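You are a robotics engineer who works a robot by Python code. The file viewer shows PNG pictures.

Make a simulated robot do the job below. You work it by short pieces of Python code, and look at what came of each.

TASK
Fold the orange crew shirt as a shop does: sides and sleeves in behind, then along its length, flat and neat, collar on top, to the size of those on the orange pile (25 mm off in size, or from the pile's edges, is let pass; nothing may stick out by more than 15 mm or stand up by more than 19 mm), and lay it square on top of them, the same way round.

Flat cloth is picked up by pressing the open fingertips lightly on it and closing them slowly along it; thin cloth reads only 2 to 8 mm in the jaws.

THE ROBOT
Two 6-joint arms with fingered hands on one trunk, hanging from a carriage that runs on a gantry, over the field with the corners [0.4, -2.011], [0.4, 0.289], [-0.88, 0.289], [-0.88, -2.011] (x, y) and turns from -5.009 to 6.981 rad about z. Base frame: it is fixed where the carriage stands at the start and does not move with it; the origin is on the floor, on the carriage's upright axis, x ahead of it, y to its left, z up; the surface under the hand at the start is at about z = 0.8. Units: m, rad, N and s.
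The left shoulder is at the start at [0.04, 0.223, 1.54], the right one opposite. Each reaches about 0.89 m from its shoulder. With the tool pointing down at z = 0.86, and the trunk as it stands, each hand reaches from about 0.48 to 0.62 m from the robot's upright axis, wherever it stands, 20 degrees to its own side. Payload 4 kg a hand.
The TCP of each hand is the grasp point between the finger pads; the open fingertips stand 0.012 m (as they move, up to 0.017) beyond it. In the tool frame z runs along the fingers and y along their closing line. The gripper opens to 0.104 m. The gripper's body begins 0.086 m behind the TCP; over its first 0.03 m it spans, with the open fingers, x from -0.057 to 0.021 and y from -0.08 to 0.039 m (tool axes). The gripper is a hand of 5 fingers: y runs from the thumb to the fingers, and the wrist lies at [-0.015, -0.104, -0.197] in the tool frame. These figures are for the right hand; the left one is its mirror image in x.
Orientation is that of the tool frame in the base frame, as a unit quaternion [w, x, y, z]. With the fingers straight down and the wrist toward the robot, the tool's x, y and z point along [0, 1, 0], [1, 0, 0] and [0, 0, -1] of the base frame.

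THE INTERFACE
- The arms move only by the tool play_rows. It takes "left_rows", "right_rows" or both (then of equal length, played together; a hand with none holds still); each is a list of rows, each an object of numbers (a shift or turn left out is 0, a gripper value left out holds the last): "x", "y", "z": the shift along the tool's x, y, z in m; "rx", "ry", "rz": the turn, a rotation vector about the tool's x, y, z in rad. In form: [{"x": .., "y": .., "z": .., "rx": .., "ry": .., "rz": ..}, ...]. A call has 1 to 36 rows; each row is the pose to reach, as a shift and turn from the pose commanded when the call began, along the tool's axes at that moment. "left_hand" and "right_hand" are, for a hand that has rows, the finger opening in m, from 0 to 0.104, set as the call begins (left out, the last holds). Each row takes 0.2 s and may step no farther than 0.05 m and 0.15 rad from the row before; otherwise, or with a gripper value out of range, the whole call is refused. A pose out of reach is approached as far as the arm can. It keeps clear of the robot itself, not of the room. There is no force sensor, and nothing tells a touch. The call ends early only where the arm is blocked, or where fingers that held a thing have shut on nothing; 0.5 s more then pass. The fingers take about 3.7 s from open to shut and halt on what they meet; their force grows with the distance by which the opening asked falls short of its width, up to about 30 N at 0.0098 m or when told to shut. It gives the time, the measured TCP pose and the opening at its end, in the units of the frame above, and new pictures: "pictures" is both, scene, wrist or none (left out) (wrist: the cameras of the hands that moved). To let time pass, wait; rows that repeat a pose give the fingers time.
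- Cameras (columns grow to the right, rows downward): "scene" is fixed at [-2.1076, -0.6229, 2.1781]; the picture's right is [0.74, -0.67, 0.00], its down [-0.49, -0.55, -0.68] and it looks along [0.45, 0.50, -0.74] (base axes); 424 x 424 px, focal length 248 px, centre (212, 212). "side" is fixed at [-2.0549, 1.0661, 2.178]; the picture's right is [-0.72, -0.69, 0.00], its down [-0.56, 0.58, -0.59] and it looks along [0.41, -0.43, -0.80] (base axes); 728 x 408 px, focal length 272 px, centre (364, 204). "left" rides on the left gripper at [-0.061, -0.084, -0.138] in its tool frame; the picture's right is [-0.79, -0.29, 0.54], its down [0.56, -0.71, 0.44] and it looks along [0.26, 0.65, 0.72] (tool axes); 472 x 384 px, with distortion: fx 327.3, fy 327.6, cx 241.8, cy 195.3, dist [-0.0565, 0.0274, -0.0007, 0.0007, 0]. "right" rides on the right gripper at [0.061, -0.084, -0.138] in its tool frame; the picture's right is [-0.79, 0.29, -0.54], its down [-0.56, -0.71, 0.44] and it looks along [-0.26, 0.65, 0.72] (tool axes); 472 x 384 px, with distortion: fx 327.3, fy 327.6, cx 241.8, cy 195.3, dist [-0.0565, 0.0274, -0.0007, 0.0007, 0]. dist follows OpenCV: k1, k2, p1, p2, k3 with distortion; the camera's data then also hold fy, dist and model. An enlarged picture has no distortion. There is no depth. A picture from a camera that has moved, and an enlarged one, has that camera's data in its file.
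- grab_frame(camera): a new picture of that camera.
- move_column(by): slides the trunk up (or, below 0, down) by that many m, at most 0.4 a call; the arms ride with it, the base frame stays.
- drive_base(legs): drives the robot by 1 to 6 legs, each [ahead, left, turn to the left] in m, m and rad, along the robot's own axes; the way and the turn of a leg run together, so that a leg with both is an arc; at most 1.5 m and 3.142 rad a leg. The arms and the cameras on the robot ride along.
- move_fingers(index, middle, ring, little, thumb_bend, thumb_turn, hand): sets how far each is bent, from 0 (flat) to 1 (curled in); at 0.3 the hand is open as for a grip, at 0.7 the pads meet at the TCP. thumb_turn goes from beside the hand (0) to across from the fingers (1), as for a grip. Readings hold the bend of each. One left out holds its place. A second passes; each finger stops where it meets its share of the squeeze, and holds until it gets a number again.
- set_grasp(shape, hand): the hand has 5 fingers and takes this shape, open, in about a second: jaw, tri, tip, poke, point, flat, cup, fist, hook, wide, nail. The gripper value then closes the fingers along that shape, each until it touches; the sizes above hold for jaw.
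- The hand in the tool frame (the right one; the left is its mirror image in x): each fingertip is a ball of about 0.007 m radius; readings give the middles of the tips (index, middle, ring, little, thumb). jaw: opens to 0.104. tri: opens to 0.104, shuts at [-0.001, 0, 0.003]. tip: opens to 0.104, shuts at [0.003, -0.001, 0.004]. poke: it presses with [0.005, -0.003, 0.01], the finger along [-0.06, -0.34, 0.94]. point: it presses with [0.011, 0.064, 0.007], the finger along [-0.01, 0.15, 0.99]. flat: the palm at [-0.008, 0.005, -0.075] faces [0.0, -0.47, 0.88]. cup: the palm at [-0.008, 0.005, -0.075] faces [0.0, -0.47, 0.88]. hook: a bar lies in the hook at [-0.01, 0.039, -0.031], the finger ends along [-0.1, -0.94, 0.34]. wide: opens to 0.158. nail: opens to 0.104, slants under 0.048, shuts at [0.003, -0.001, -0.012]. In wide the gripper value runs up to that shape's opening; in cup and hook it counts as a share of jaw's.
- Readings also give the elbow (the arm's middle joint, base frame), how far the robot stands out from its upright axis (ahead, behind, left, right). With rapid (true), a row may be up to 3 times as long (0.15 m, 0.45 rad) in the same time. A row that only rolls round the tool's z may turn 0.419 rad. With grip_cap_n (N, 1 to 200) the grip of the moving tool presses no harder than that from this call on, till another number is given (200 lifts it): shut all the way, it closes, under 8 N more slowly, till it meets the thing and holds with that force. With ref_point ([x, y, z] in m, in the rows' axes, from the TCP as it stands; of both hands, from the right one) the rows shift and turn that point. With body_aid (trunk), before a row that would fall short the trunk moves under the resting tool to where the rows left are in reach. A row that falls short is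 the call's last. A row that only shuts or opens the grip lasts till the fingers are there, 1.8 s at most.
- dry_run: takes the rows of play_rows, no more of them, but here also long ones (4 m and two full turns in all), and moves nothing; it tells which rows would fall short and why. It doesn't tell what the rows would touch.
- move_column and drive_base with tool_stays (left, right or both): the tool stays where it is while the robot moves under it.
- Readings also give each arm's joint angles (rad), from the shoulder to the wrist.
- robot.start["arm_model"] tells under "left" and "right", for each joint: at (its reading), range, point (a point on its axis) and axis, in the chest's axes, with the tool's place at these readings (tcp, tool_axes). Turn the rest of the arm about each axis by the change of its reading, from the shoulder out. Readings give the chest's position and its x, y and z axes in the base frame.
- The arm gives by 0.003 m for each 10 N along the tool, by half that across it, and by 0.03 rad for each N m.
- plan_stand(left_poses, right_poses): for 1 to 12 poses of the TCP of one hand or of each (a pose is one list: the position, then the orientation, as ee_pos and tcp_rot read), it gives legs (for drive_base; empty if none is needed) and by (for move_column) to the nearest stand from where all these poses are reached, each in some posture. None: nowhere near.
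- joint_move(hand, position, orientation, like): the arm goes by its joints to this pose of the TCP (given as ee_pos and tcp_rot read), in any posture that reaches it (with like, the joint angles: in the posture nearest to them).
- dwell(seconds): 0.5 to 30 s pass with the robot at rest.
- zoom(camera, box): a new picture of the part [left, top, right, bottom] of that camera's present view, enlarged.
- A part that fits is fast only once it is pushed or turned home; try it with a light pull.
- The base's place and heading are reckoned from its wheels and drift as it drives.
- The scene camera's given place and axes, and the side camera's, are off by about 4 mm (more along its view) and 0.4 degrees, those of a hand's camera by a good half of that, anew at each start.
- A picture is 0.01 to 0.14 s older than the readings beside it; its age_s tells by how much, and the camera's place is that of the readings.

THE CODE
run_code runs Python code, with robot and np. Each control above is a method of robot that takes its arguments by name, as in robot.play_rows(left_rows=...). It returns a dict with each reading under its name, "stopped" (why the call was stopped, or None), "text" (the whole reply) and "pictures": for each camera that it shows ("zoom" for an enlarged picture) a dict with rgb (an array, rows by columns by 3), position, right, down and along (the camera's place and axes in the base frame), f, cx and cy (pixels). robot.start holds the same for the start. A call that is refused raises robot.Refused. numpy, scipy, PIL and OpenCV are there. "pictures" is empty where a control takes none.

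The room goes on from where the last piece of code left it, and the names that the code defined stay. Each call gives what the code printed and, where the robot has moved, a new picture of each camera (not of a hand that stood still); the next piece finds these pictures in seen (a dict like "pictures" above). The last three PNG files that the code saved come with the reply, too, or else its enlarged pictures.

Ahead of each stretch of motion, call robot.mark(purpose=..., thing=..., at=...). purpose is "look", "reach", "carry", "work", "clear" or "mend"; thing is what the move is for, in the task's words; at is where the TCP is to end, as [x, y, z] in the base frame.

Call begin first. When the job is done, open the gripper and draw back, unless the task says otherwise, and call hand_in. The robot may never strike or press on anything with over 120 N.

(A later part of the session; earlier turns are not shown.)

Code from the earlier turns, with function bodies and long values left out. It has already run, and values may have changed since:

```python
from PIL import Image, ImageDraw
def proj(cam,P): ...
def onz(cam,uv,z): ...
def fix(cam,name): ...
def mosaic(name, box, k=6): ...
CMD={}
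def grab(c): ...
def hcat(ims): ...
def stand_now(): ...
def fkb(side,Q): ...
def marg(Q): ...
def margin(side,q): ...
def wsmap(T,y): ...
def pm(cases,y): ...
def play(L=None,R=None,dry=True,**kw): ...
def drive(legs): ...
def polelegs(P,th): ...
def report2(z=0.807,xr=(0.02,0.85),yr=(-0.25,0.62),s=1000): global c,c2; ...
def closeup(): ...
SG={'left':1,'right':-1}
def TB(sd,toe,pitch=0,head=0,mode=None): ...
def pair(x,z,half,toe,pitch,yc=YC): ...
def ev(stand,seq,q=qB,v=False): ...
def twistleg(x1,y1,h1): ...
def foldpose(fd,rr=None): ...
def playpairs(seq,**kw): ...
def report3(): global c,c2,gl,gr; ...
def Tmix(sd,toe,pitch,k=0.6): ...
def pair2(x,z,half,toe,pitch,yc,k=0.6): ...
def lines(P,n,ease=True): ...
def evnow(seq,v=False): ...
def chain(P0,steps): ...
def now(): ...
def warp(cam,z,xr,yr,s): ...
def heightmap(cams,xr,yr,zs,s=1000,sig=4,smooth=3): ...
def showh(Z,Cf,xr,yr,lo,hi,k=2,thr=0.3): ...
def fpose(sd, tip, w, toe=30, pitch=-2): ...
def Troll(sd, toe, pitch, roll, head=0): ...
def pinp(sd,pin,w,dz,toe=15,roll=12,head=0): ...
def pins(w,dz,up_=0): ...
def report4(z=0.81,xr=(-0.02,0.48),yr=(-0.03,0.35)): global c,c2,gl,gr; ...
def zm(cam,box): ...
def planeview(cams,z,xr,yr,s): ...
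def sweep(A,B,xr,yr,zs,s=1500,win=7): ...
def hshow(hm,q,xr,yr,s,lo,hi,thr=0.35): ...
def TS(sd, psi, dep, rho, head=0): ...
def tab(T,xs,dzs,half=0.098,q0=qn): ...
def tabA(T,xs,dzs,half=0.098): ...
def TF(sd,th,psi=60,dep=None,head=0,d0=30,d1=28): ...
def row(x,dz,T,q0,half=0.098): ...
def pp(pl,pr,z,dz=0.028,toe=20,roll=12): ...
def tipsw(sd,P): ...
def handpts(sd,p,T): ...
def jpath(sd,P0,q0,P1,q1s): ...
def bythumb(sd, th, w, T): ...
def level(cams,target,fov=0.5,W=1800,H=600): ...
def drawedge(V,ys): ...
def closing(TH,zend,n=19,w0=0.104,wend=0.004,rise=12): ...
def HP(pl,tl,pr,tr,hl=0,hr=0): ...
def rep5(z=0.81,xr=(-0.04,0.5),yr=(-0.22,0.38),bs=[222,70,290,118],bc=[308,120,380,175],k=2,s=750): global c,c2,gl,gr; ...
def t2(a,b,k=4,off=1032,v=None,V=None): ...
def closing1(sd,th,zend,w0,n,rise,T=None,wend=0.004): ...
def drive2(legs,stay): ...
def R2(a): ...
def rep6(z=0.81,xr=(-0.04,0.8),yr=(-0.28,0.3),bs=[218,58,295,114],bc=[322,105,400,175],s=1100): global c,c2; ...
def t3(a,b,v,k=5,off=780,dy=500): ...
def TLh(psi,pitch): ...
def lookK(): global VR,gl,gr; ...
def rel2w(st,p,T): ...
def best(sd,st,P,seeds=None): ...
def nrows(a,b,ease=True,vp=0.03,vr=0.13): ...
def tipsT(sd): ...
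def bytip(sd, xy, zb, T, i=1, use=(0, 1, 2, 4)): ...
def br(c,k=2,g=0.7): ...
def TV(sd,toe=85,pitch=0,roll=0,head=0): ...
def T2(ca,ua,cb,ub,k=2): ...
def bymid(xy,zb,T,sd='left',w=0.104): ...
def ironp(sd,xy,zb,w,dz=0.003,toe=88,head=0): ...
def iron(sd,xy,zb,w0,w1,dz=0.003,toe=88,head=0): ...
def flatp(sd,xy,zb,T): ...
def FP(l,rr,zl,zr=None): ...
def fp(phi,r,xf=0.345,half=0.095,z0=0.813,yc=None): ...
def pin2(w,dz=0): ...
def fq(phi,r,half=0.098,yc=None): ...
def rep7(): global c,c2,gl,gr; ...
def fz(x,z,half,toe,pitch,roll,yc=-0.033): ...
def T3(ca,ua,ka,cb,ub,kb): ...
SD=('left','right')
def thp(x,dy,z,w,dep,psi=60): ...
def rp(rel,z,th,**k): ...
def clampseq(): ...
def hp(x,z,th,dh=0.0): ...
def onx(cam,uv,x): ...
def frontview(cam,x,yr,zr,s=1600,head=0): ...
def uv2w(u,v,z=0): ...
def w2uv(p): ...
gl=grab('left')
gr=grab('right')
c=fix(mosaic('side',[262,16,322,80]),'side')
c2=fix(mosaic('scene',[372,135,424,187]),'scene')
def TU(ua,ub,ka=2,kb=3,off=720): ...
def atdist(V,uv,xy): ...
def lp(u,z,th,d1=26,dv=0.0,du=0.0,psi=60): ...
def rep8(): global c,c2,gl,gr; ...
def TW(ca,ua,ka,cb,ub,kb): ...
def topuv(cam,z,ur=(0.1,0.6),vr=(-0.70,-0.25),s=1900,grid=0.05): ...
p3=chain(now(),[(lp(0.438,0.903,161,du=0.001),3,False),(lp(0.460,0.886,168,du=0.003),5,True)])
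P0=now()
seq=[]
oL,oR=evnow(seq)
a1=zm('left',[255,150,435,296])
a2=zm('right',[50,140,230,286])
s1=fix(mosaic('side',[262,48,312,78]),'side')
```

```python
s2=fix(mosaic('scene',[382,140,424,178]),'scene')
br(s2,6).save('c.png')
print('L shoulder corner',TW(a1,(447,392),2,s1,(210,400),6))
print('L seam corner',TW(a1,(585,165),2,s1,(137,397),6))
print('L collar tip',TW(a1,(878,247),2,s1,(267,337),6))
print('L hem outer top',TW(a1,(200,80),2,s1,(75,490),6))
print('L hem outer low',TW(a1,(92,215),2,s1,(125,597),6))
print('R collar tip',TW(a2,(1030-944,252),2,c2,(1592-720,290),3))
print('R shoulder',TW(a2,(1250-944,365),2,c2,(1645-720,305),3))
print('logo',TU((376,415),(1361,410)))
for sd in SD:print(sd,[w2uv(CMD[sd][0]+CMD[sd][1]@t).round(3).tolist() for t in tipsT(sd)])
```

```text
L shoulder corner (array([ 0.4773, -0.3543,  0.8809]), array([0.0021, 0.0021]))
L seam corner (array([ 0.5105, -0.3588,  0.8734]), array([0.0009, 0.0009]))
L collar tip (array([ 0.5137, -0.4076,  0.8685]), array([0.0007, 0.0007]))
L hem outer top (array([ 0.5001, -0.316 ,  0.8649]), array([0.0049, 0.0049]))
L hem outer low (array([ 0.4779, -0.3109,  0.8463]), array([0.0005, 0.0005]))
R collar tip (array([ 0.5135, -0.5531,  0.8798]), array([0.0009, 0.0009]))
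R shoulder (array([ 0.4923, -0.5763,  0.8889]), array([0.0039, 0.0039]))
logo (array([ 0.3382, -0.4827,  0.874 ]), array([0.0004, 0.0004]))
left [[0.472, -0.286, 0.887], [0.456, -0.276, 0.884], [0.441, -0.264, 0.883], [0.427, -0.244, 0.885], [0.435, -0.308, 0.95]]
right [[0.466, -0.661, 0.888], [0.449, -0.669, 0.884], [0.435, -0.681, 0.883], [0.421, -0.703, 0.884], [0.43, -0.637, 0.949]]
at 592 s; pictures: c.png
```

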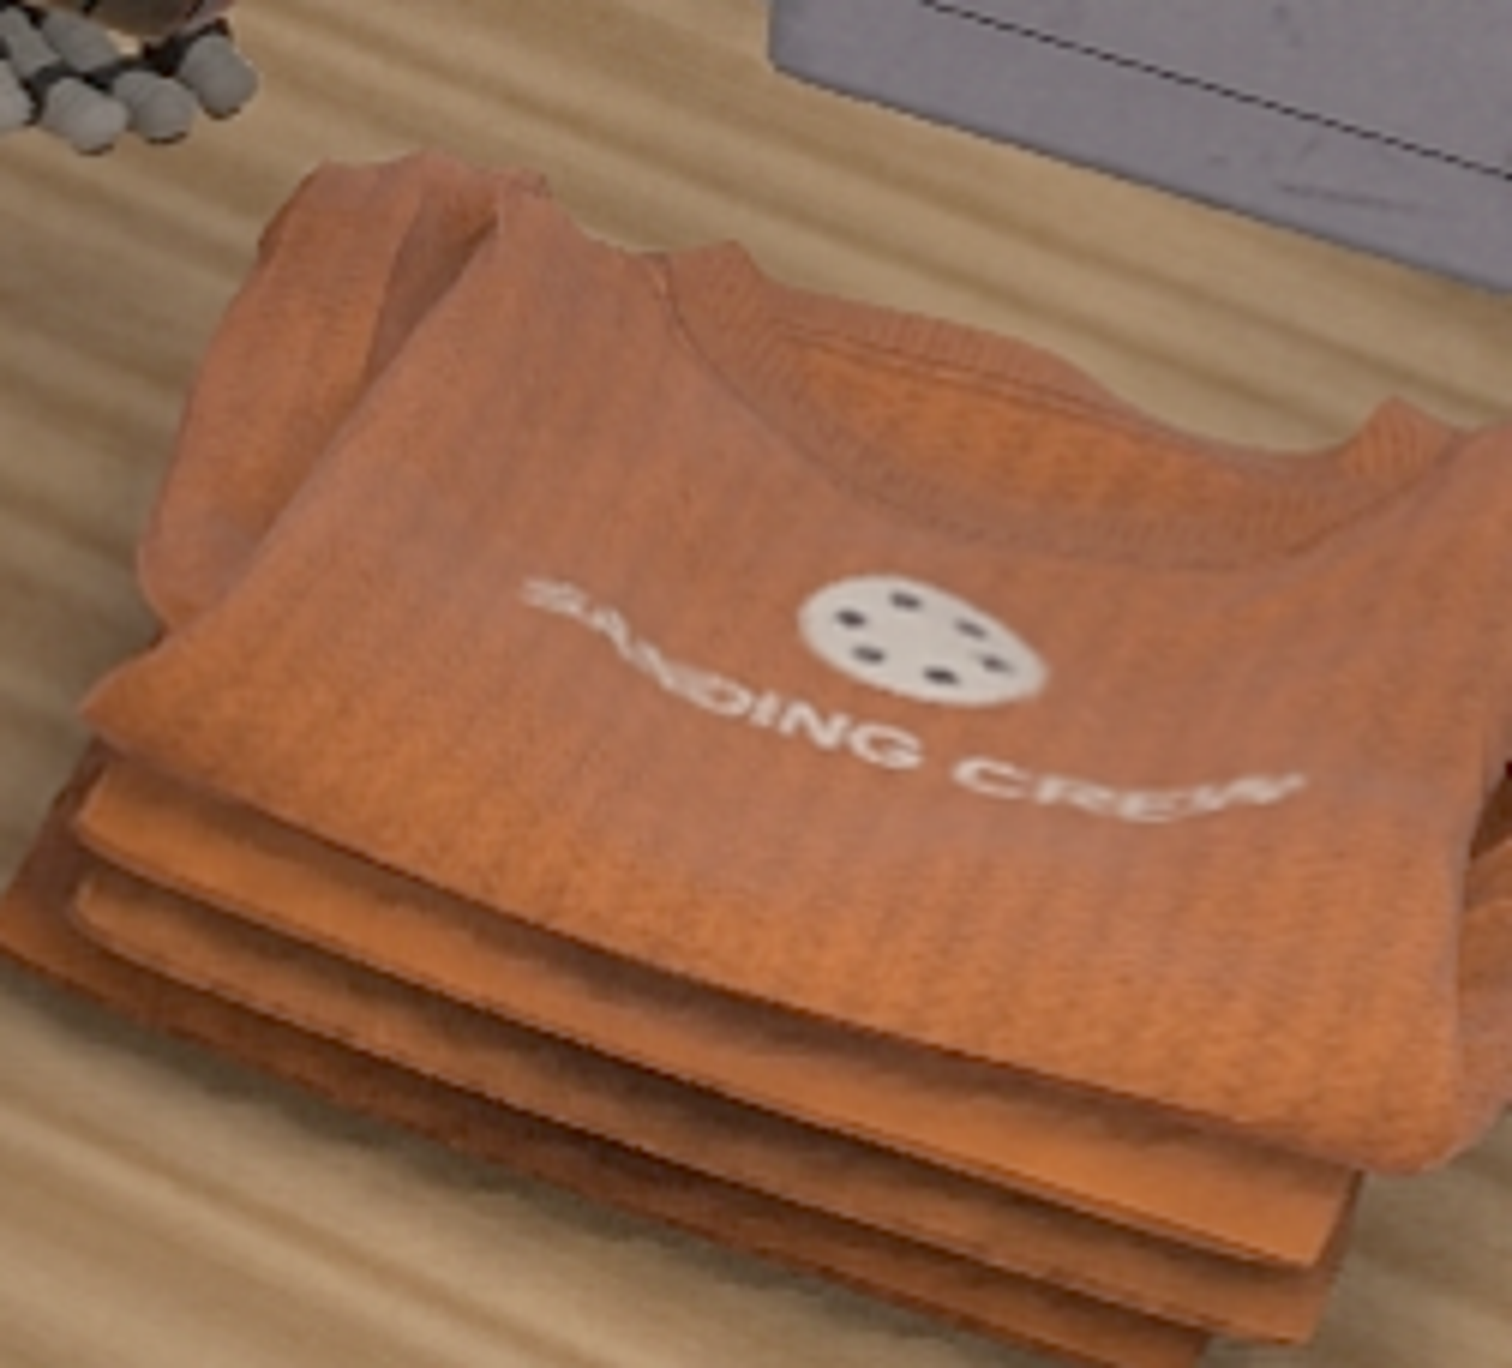

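```python
TM={sd:tipsT(sd)[1].copy() for sd in SD};print(TM)
def bym(sd,uvz,T,tm=None):return (uv2w(*uvz)-T@(TM[sd] if tm is None else tm),T)
TE={sd:TF(sd,168,head=9.5,d1=27) for sd in SD}
def ent(vl,vr,zl,zr,u=0.452):return [bym('left',(u,vl,zl),TE['left']),bym('right',(u+0.003,vr,zr),TE['right'])]
e1=chain(now(),[(ent(-0.305,-0.635,0.880,0.892),3,False),(ent(-0.325,-0.614,0.873,0.878),3,False),(ent(-0.348,-0.597,0.8715,0.8715),4,True)])
e2=chain(e1[-1],[(ent(-0.381,-0.562,0.872,0.872),5,True)])
oL,oR=evnow(e1+e2);assert min(o[2] for o in oL+oR)>0.04 and max(o[0] for o in oL+oR)<0.001 and min(o[1] for o in oL+oR)>0.02
robot.mark(purpose='mend',thing='orange crew shirt, shoulders (turn the upper half back)',at=e2[-1][0][0].tolist())
r=playpairs(e1)
def rep9():
    global gl,gr,c,c2
    gl=grab('left');gr=grab('right');c=fix(mosaic('side',[258,42,314,80]),'side');c2=fix(mosaic('scene',[378,136,424,180]),'scene')
    hcat([br(gl),br(gr)]).save('a.png');hcat([br(c,3),br(c2,3)]).save('b.png')
rep9()
```

```text
{'left': array([0.0097, 0.0378, 0.0041]), 'right': array([-0.0102,  0.0368,  0.0046])}
err 0.0001 margin 0.08 sv 0.107 clear 0.075
t 594.4 stopped None chest [-0.0087, -0.4819, 1.3814] base [-0.0097, -0.4806, 0.165]
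  left [ 0.5005 -0.286   0.9074] dev [ 0.1 -0.4  0.6] rot [-0.005  0.001 -0.002] w 0.0616 bend [0.47, 0.46, 0.47, 0.47, 0.46, 1.0] tipz [0.8687 0.865  0.8645 0.8663 0.9306]
  right [ 0.5408 -0.499   0.9072] dev [ 0.7 -0.   0.9] rot [-0.001 -0.001 -0.002] w 0.0591 bend [0.47, 0.47, 0.47, 0.47, 0.48, 0.99] tipz [0.8693 0.8667 0.8645 0.8654 0.93  ]
at 595 s; pictures: scene, right, left, side, a.png, b.png
```

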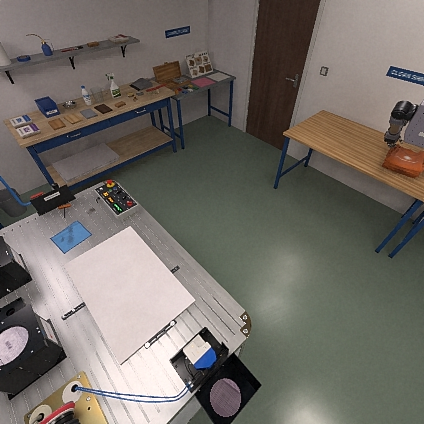

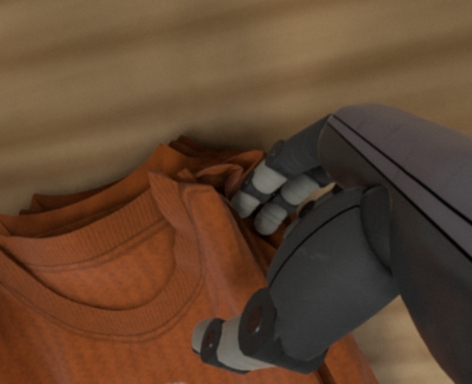

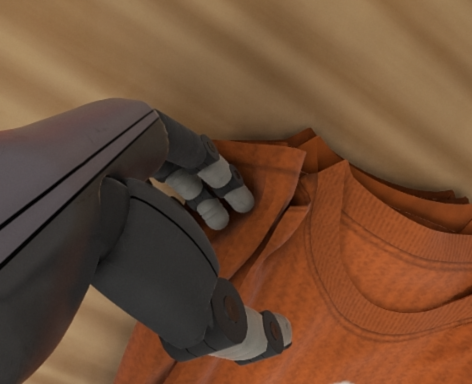

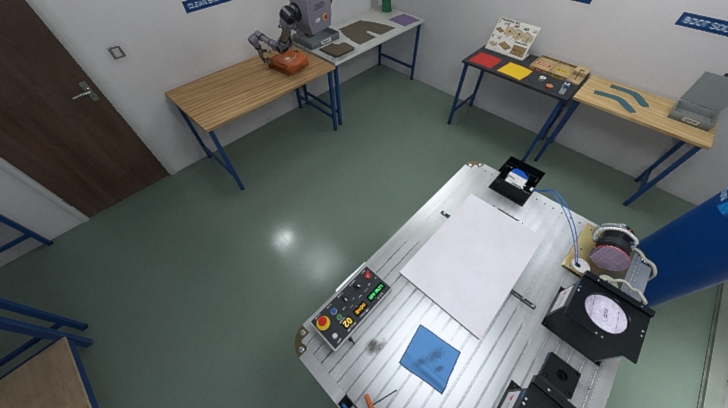

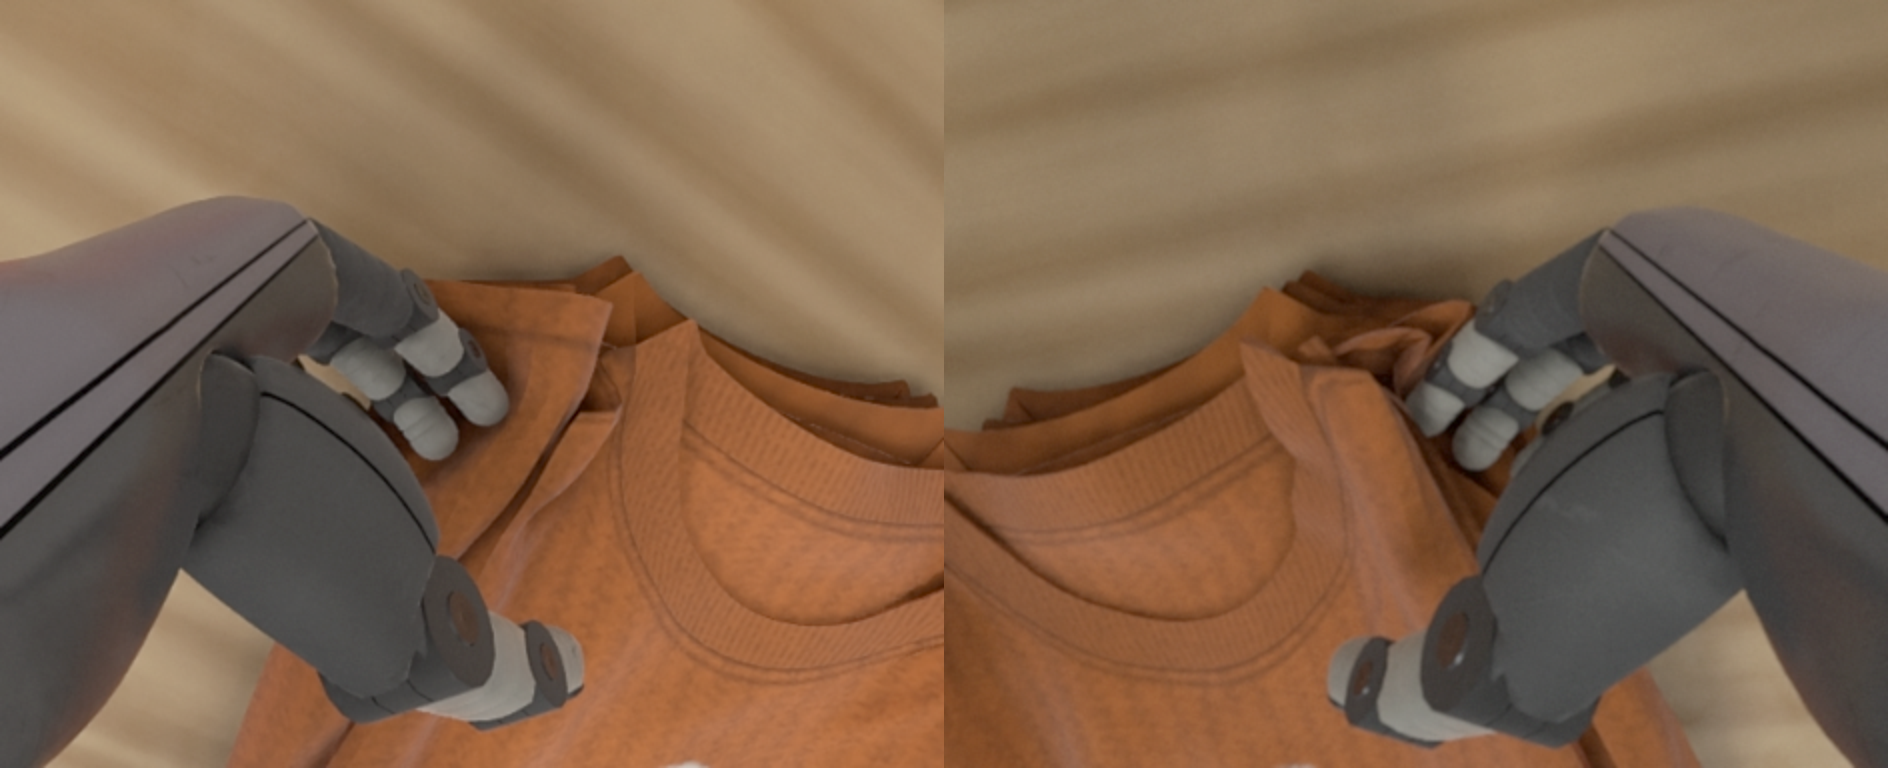

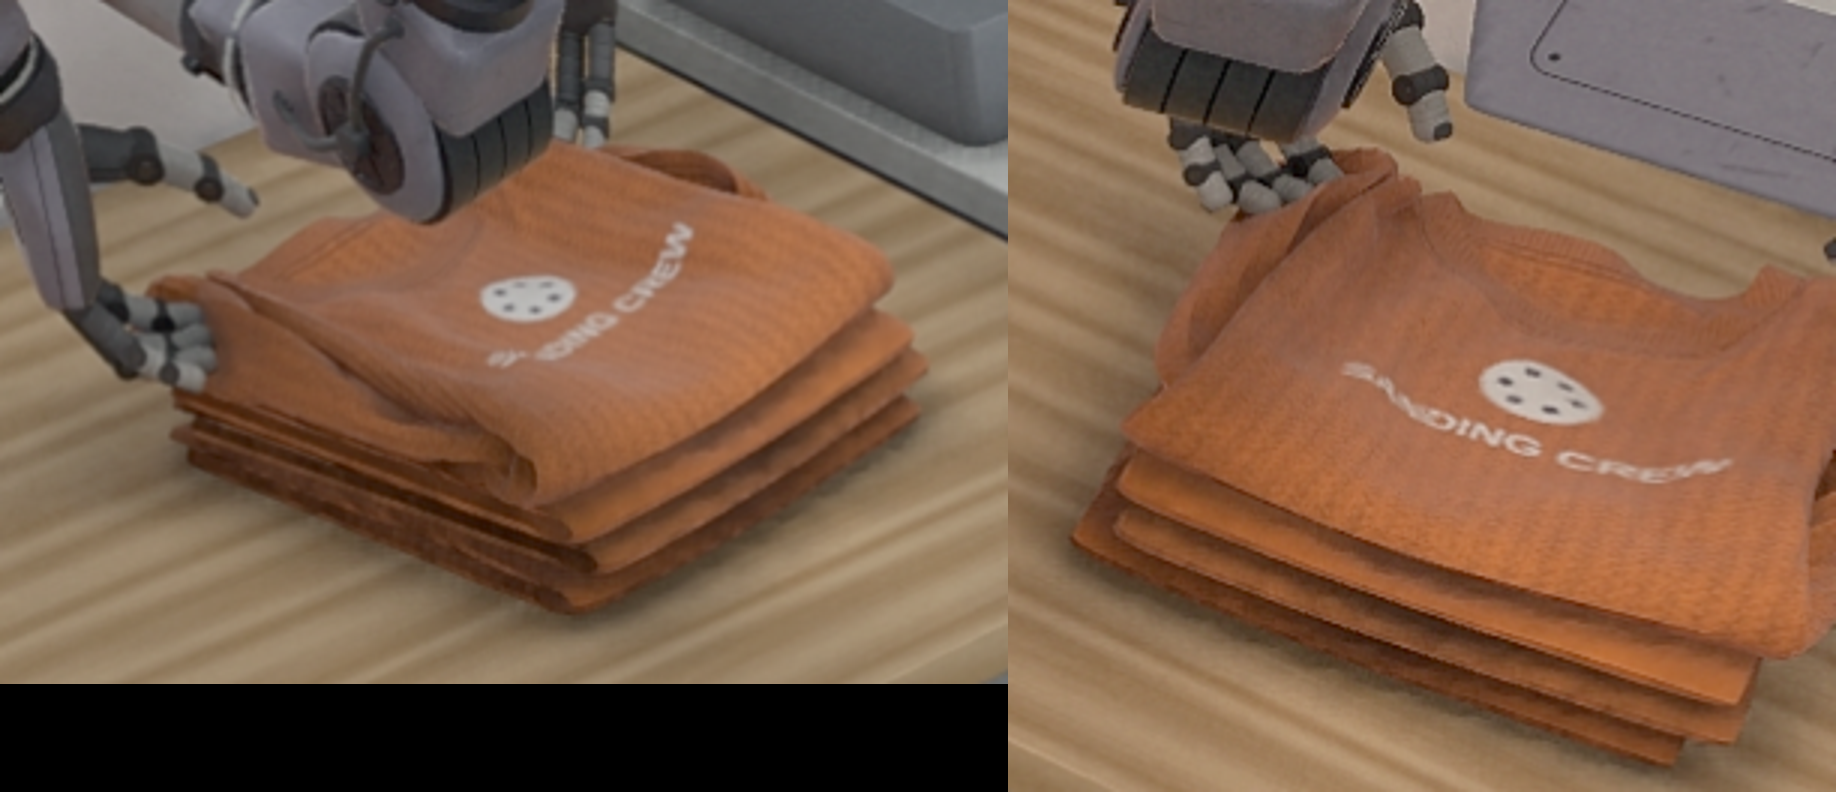

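```python
a1=zm('left',[200,125,380,271]);a2=zm('right',[130,125,310,271])
hcat([br(a1),br(a2)]).save('a.png')
s1=fix(mosaic('side',[264,52,292,72]),'side');s2=fix(mosaic('scene',[385,142,408,162]),'scene')
hcat([br(s1,6),br(s2,6)]).save('b.png')
hcat([topuv(g,0.88,(0.3,0.56),s=2000) for g in(gl,gr)]).save('u.png')
```

```text
at 595 s; pictures: a.png, b.png, u.png
```

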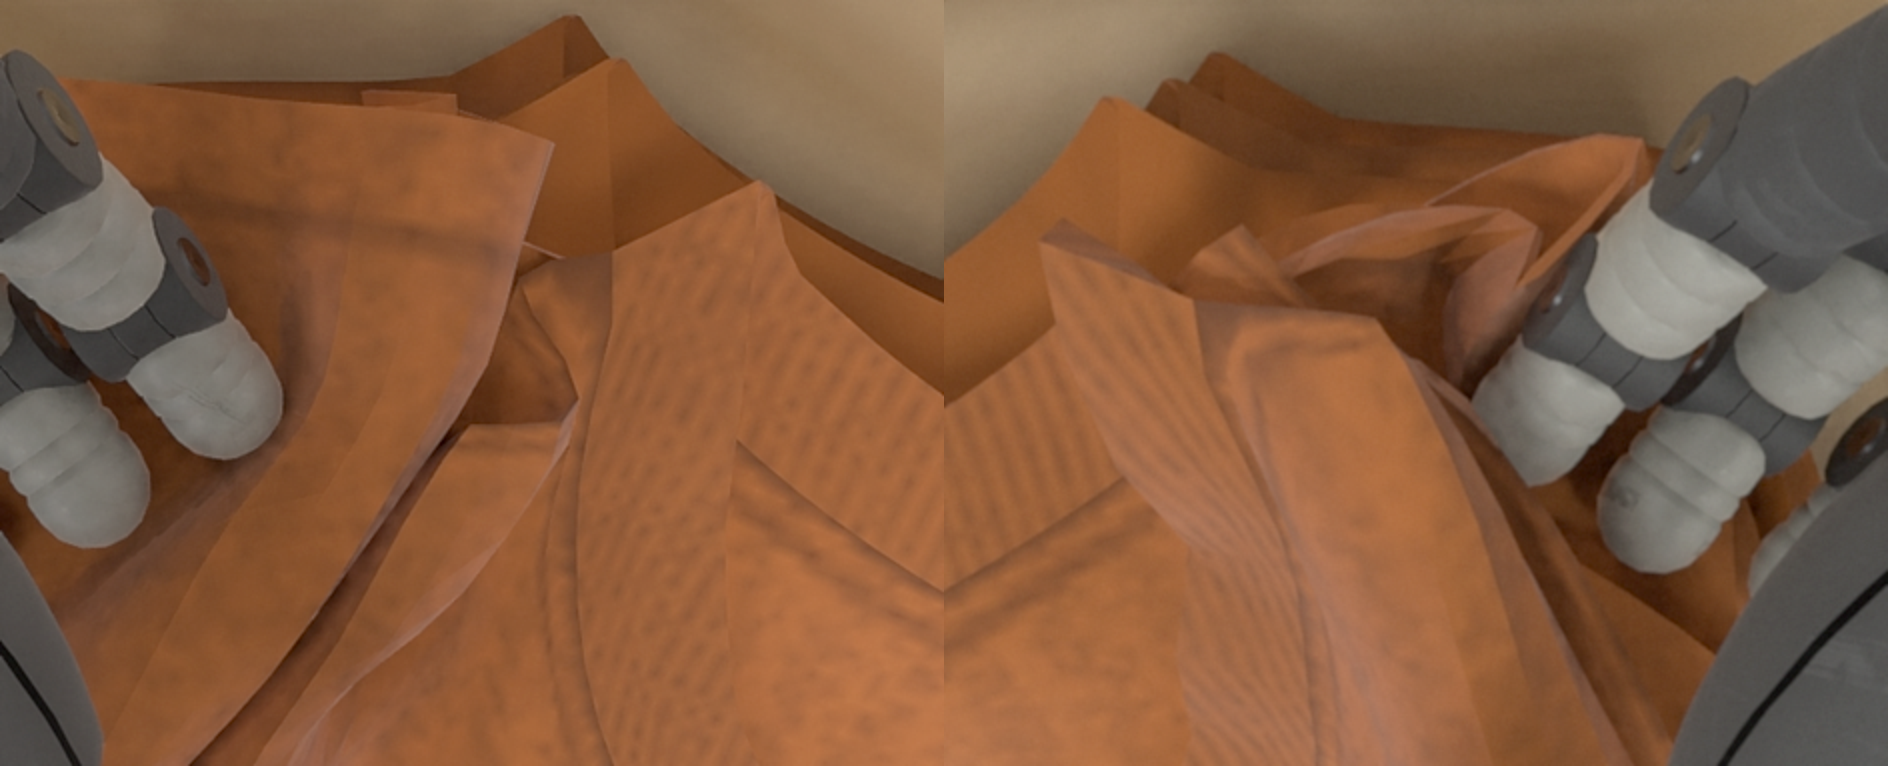

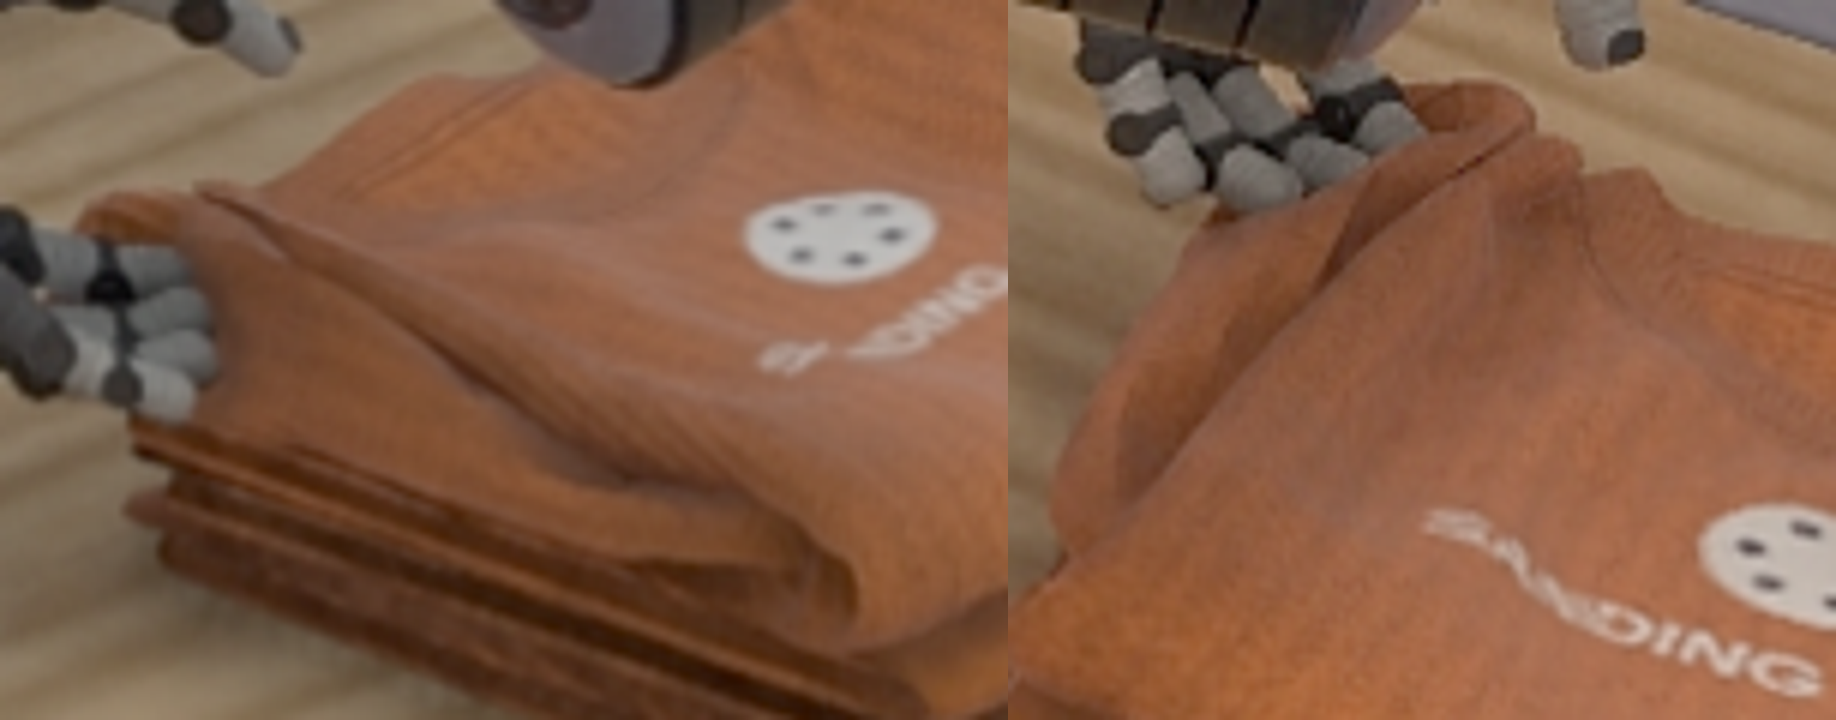

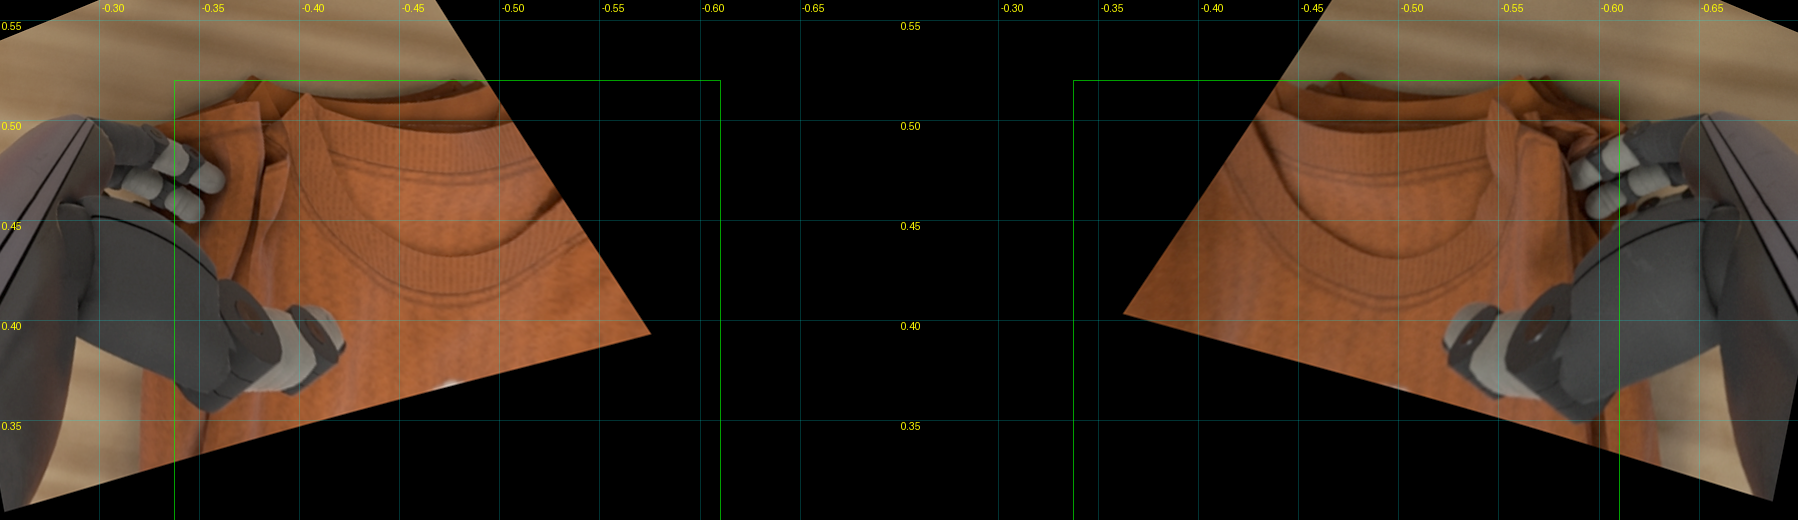

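```python
e=chain(now(),[(ent(-0.333,-0.586,0.8715,0.8715),3,False),(ent(-0.322,-0.576,0.874,0.877),2,False),(ent(-0.320,-0.564,0.900,0.886),4,True)])
oL,oR=evnow(e);assert min(o[2] for o in oL+oR)>0.04 and max(o[0] for o in oL+oR)<0.001 and min(o[1] for o in oL+oR)>0.02
r=playpairs(e)
rep9()
a1=zm('left',[200,125,380,271]);a2=zm('right',[130,125,310,271])
hcat([br(a1),br(a2)]).save('c.png')
```

```text
err 0.0001 margin 0.08 sv 0.109 clear 0.139
t 596.9 stopped None chest [-0.0088, -0.482, 1.3813] base [-0.0097, -0.4806, 0.165]
  left [ 0.4958 -0.2587  0.9349] dev [ 0.1 -0.8 -0.4] rot [-0.005 -0.    -0.004] w 0.0612 bend [0.47, 0.47, 0.47, 0.47, 0.46, 1.0] tipz [0.8962 0.8935 0.892  0.8937 0.9581]
  right [ 0.5351 -0.4664  0.9209] dev [0.4 0.  0.1] rot [ 0.001  0.    -0.002] w 0.0598 bend [0.47, 0.47, 0.47, 0.47, 0.48, 0.99] tipz [0.8835 0.8792 0.8782 0.879  0.9437]
at 597 s; pictures: scene, right, left, side, a.png, b.png, c.png
```

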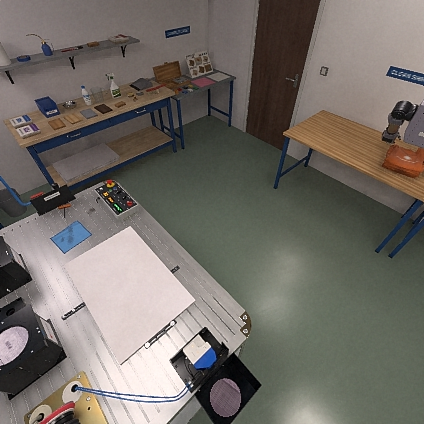

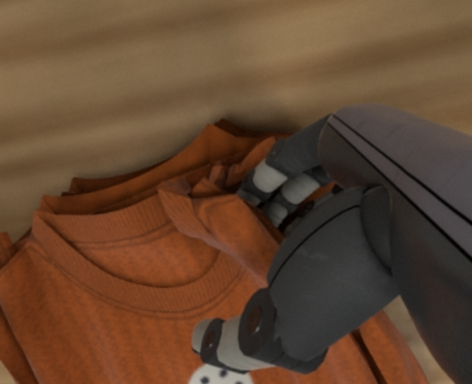

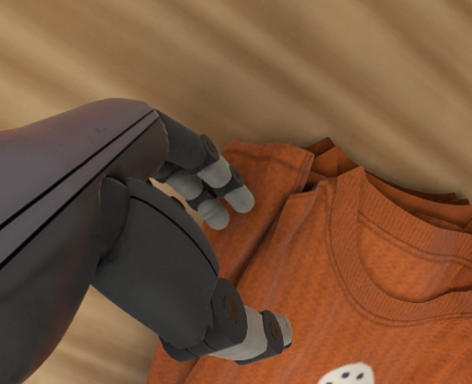

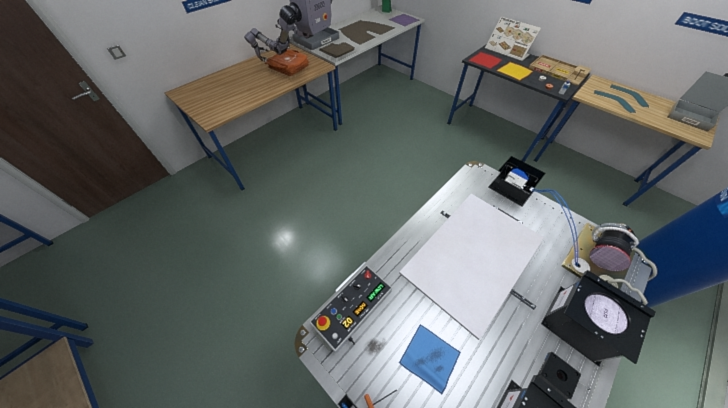

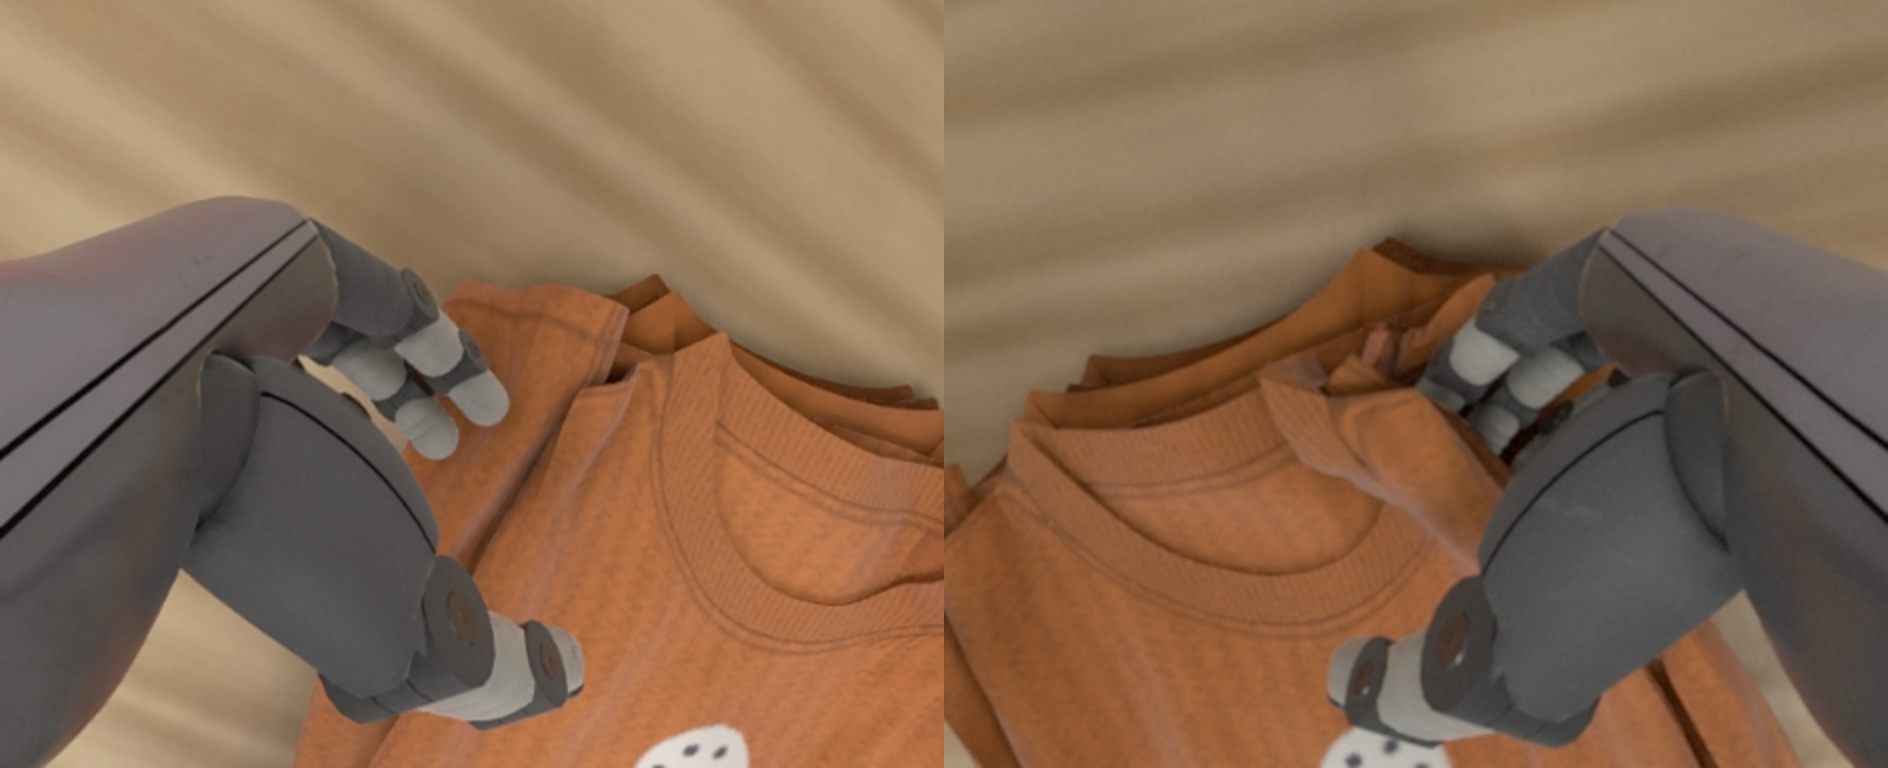

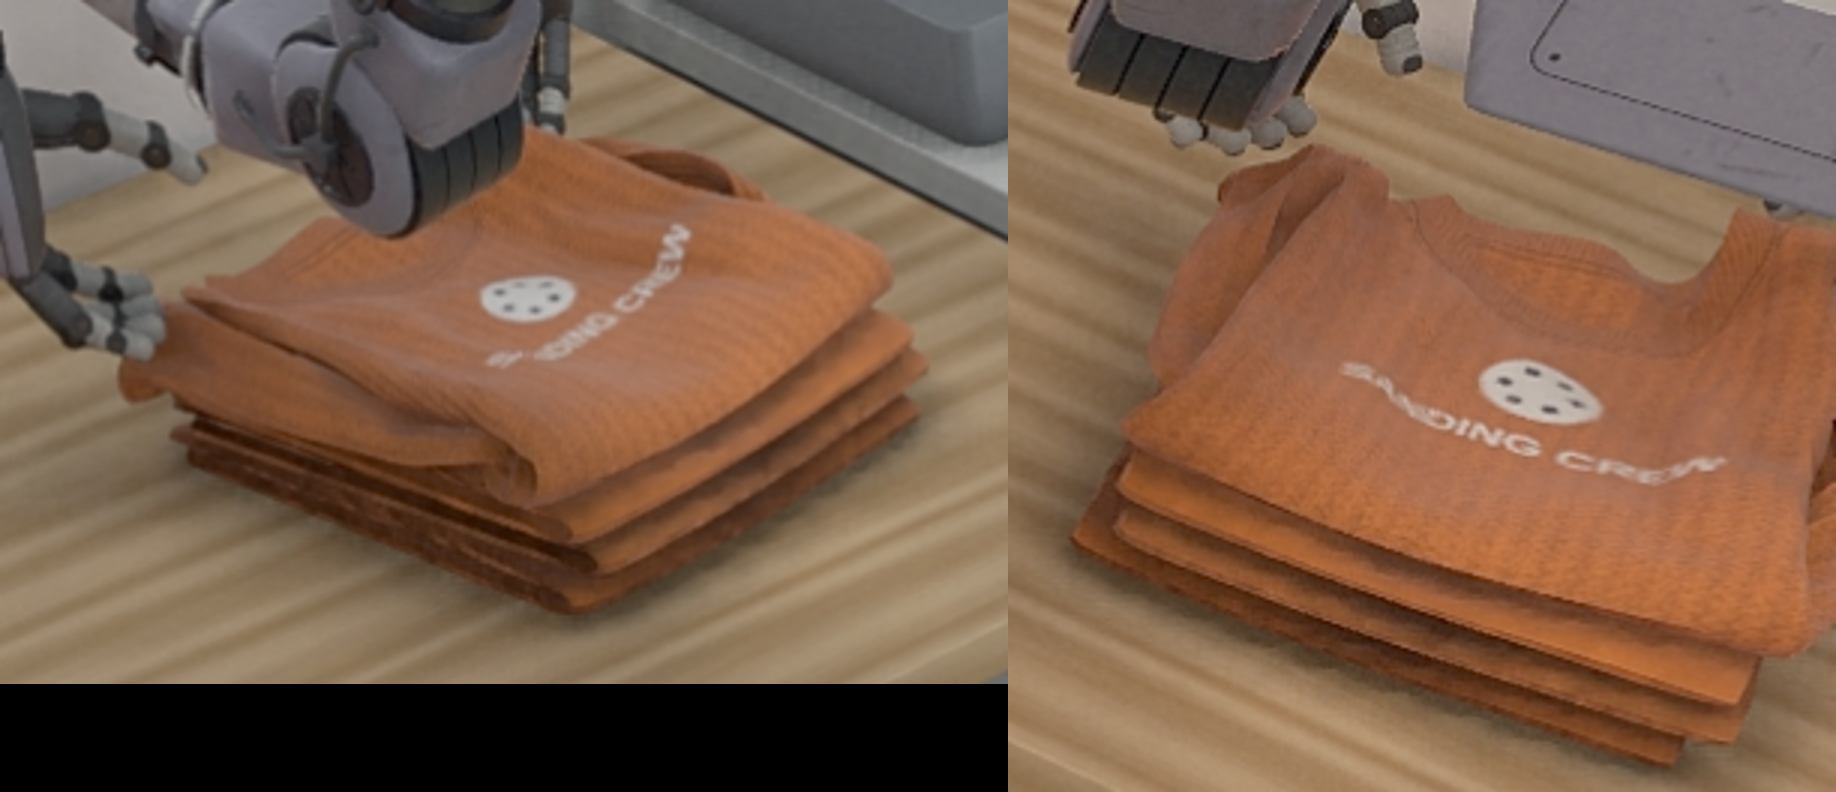

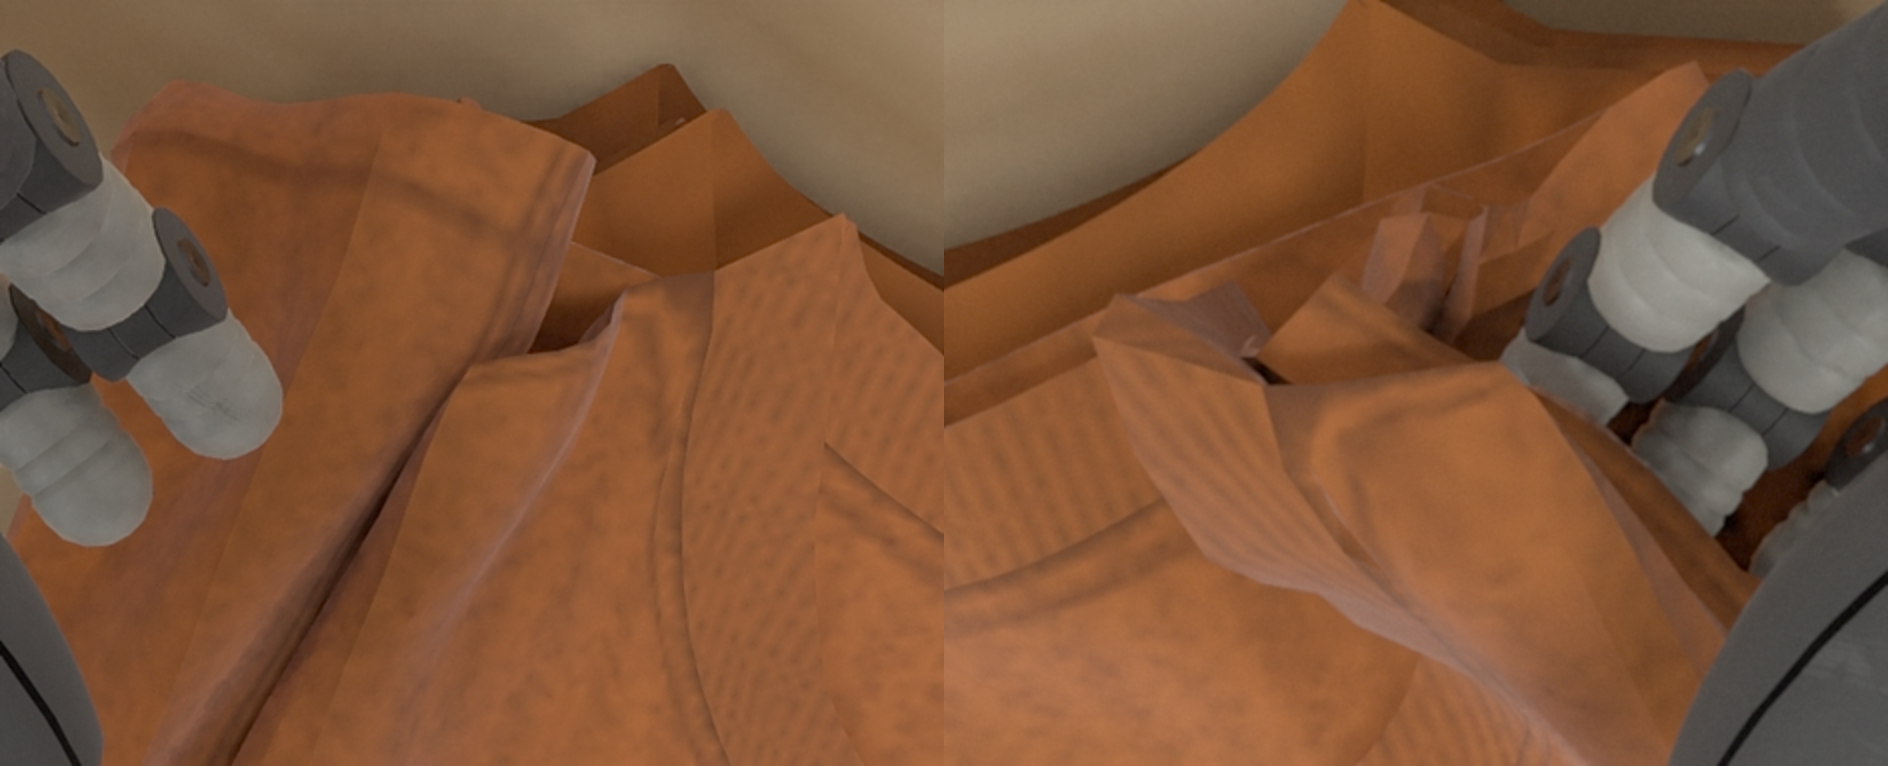

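```python
s1=fix(mosaic('side',[262,52,284,70]),'side');s2=fix(mosaic('scene',[385,142,408,160]),'scene')
hcat([br(s1,7),br(s2,7)]).save('b.png')
def marks(cam,k,pts,z0,z1,other,ko):
    im=br(other,ko);D=ImageDraw.Draw(im)
    for j,u in enumerate(pts):
        for z in np.arange(z0,z1,0.01):
            p=proj(other,onz(cam,np.array(u)/k,z))[0]*ko;D.ellipse([p[0]-2,p[1]-2,p[0]+2,p[1]+2],fill=[(0,255,255),(0,255,0),(255,255,0),(0,0,255)][j%4]);D.text((p[0]+3,p[1]-4),'%d'%round(z*100),fill=[(0,255,255),(0,255,0),(255,255,0),(0,0,255)][j%4])
    return im
P=[(465,370),(622,292),(592,160)]
hcat([marks(a1,2,P,0.86,0.911,s1,7),marks(a1,2,P,0.86,0.911,s2,7)]).save('b.png')
for u in P:print([w2uv(onz(a1,np.array(u)/2,z)).round(3).tolist() for z in(0.875,0.89)])
```

```text
[[0.477, -0.364, 0.875], [0.479, -0.358, 0.89]]
[[0.494, -0.379, 0.875], [0.495, -0.373, 0.89]]
[[0.508, -0.368, 0.875], [0.509, -0.363, 0.89]]
at 597 s; pictures: b.png
```

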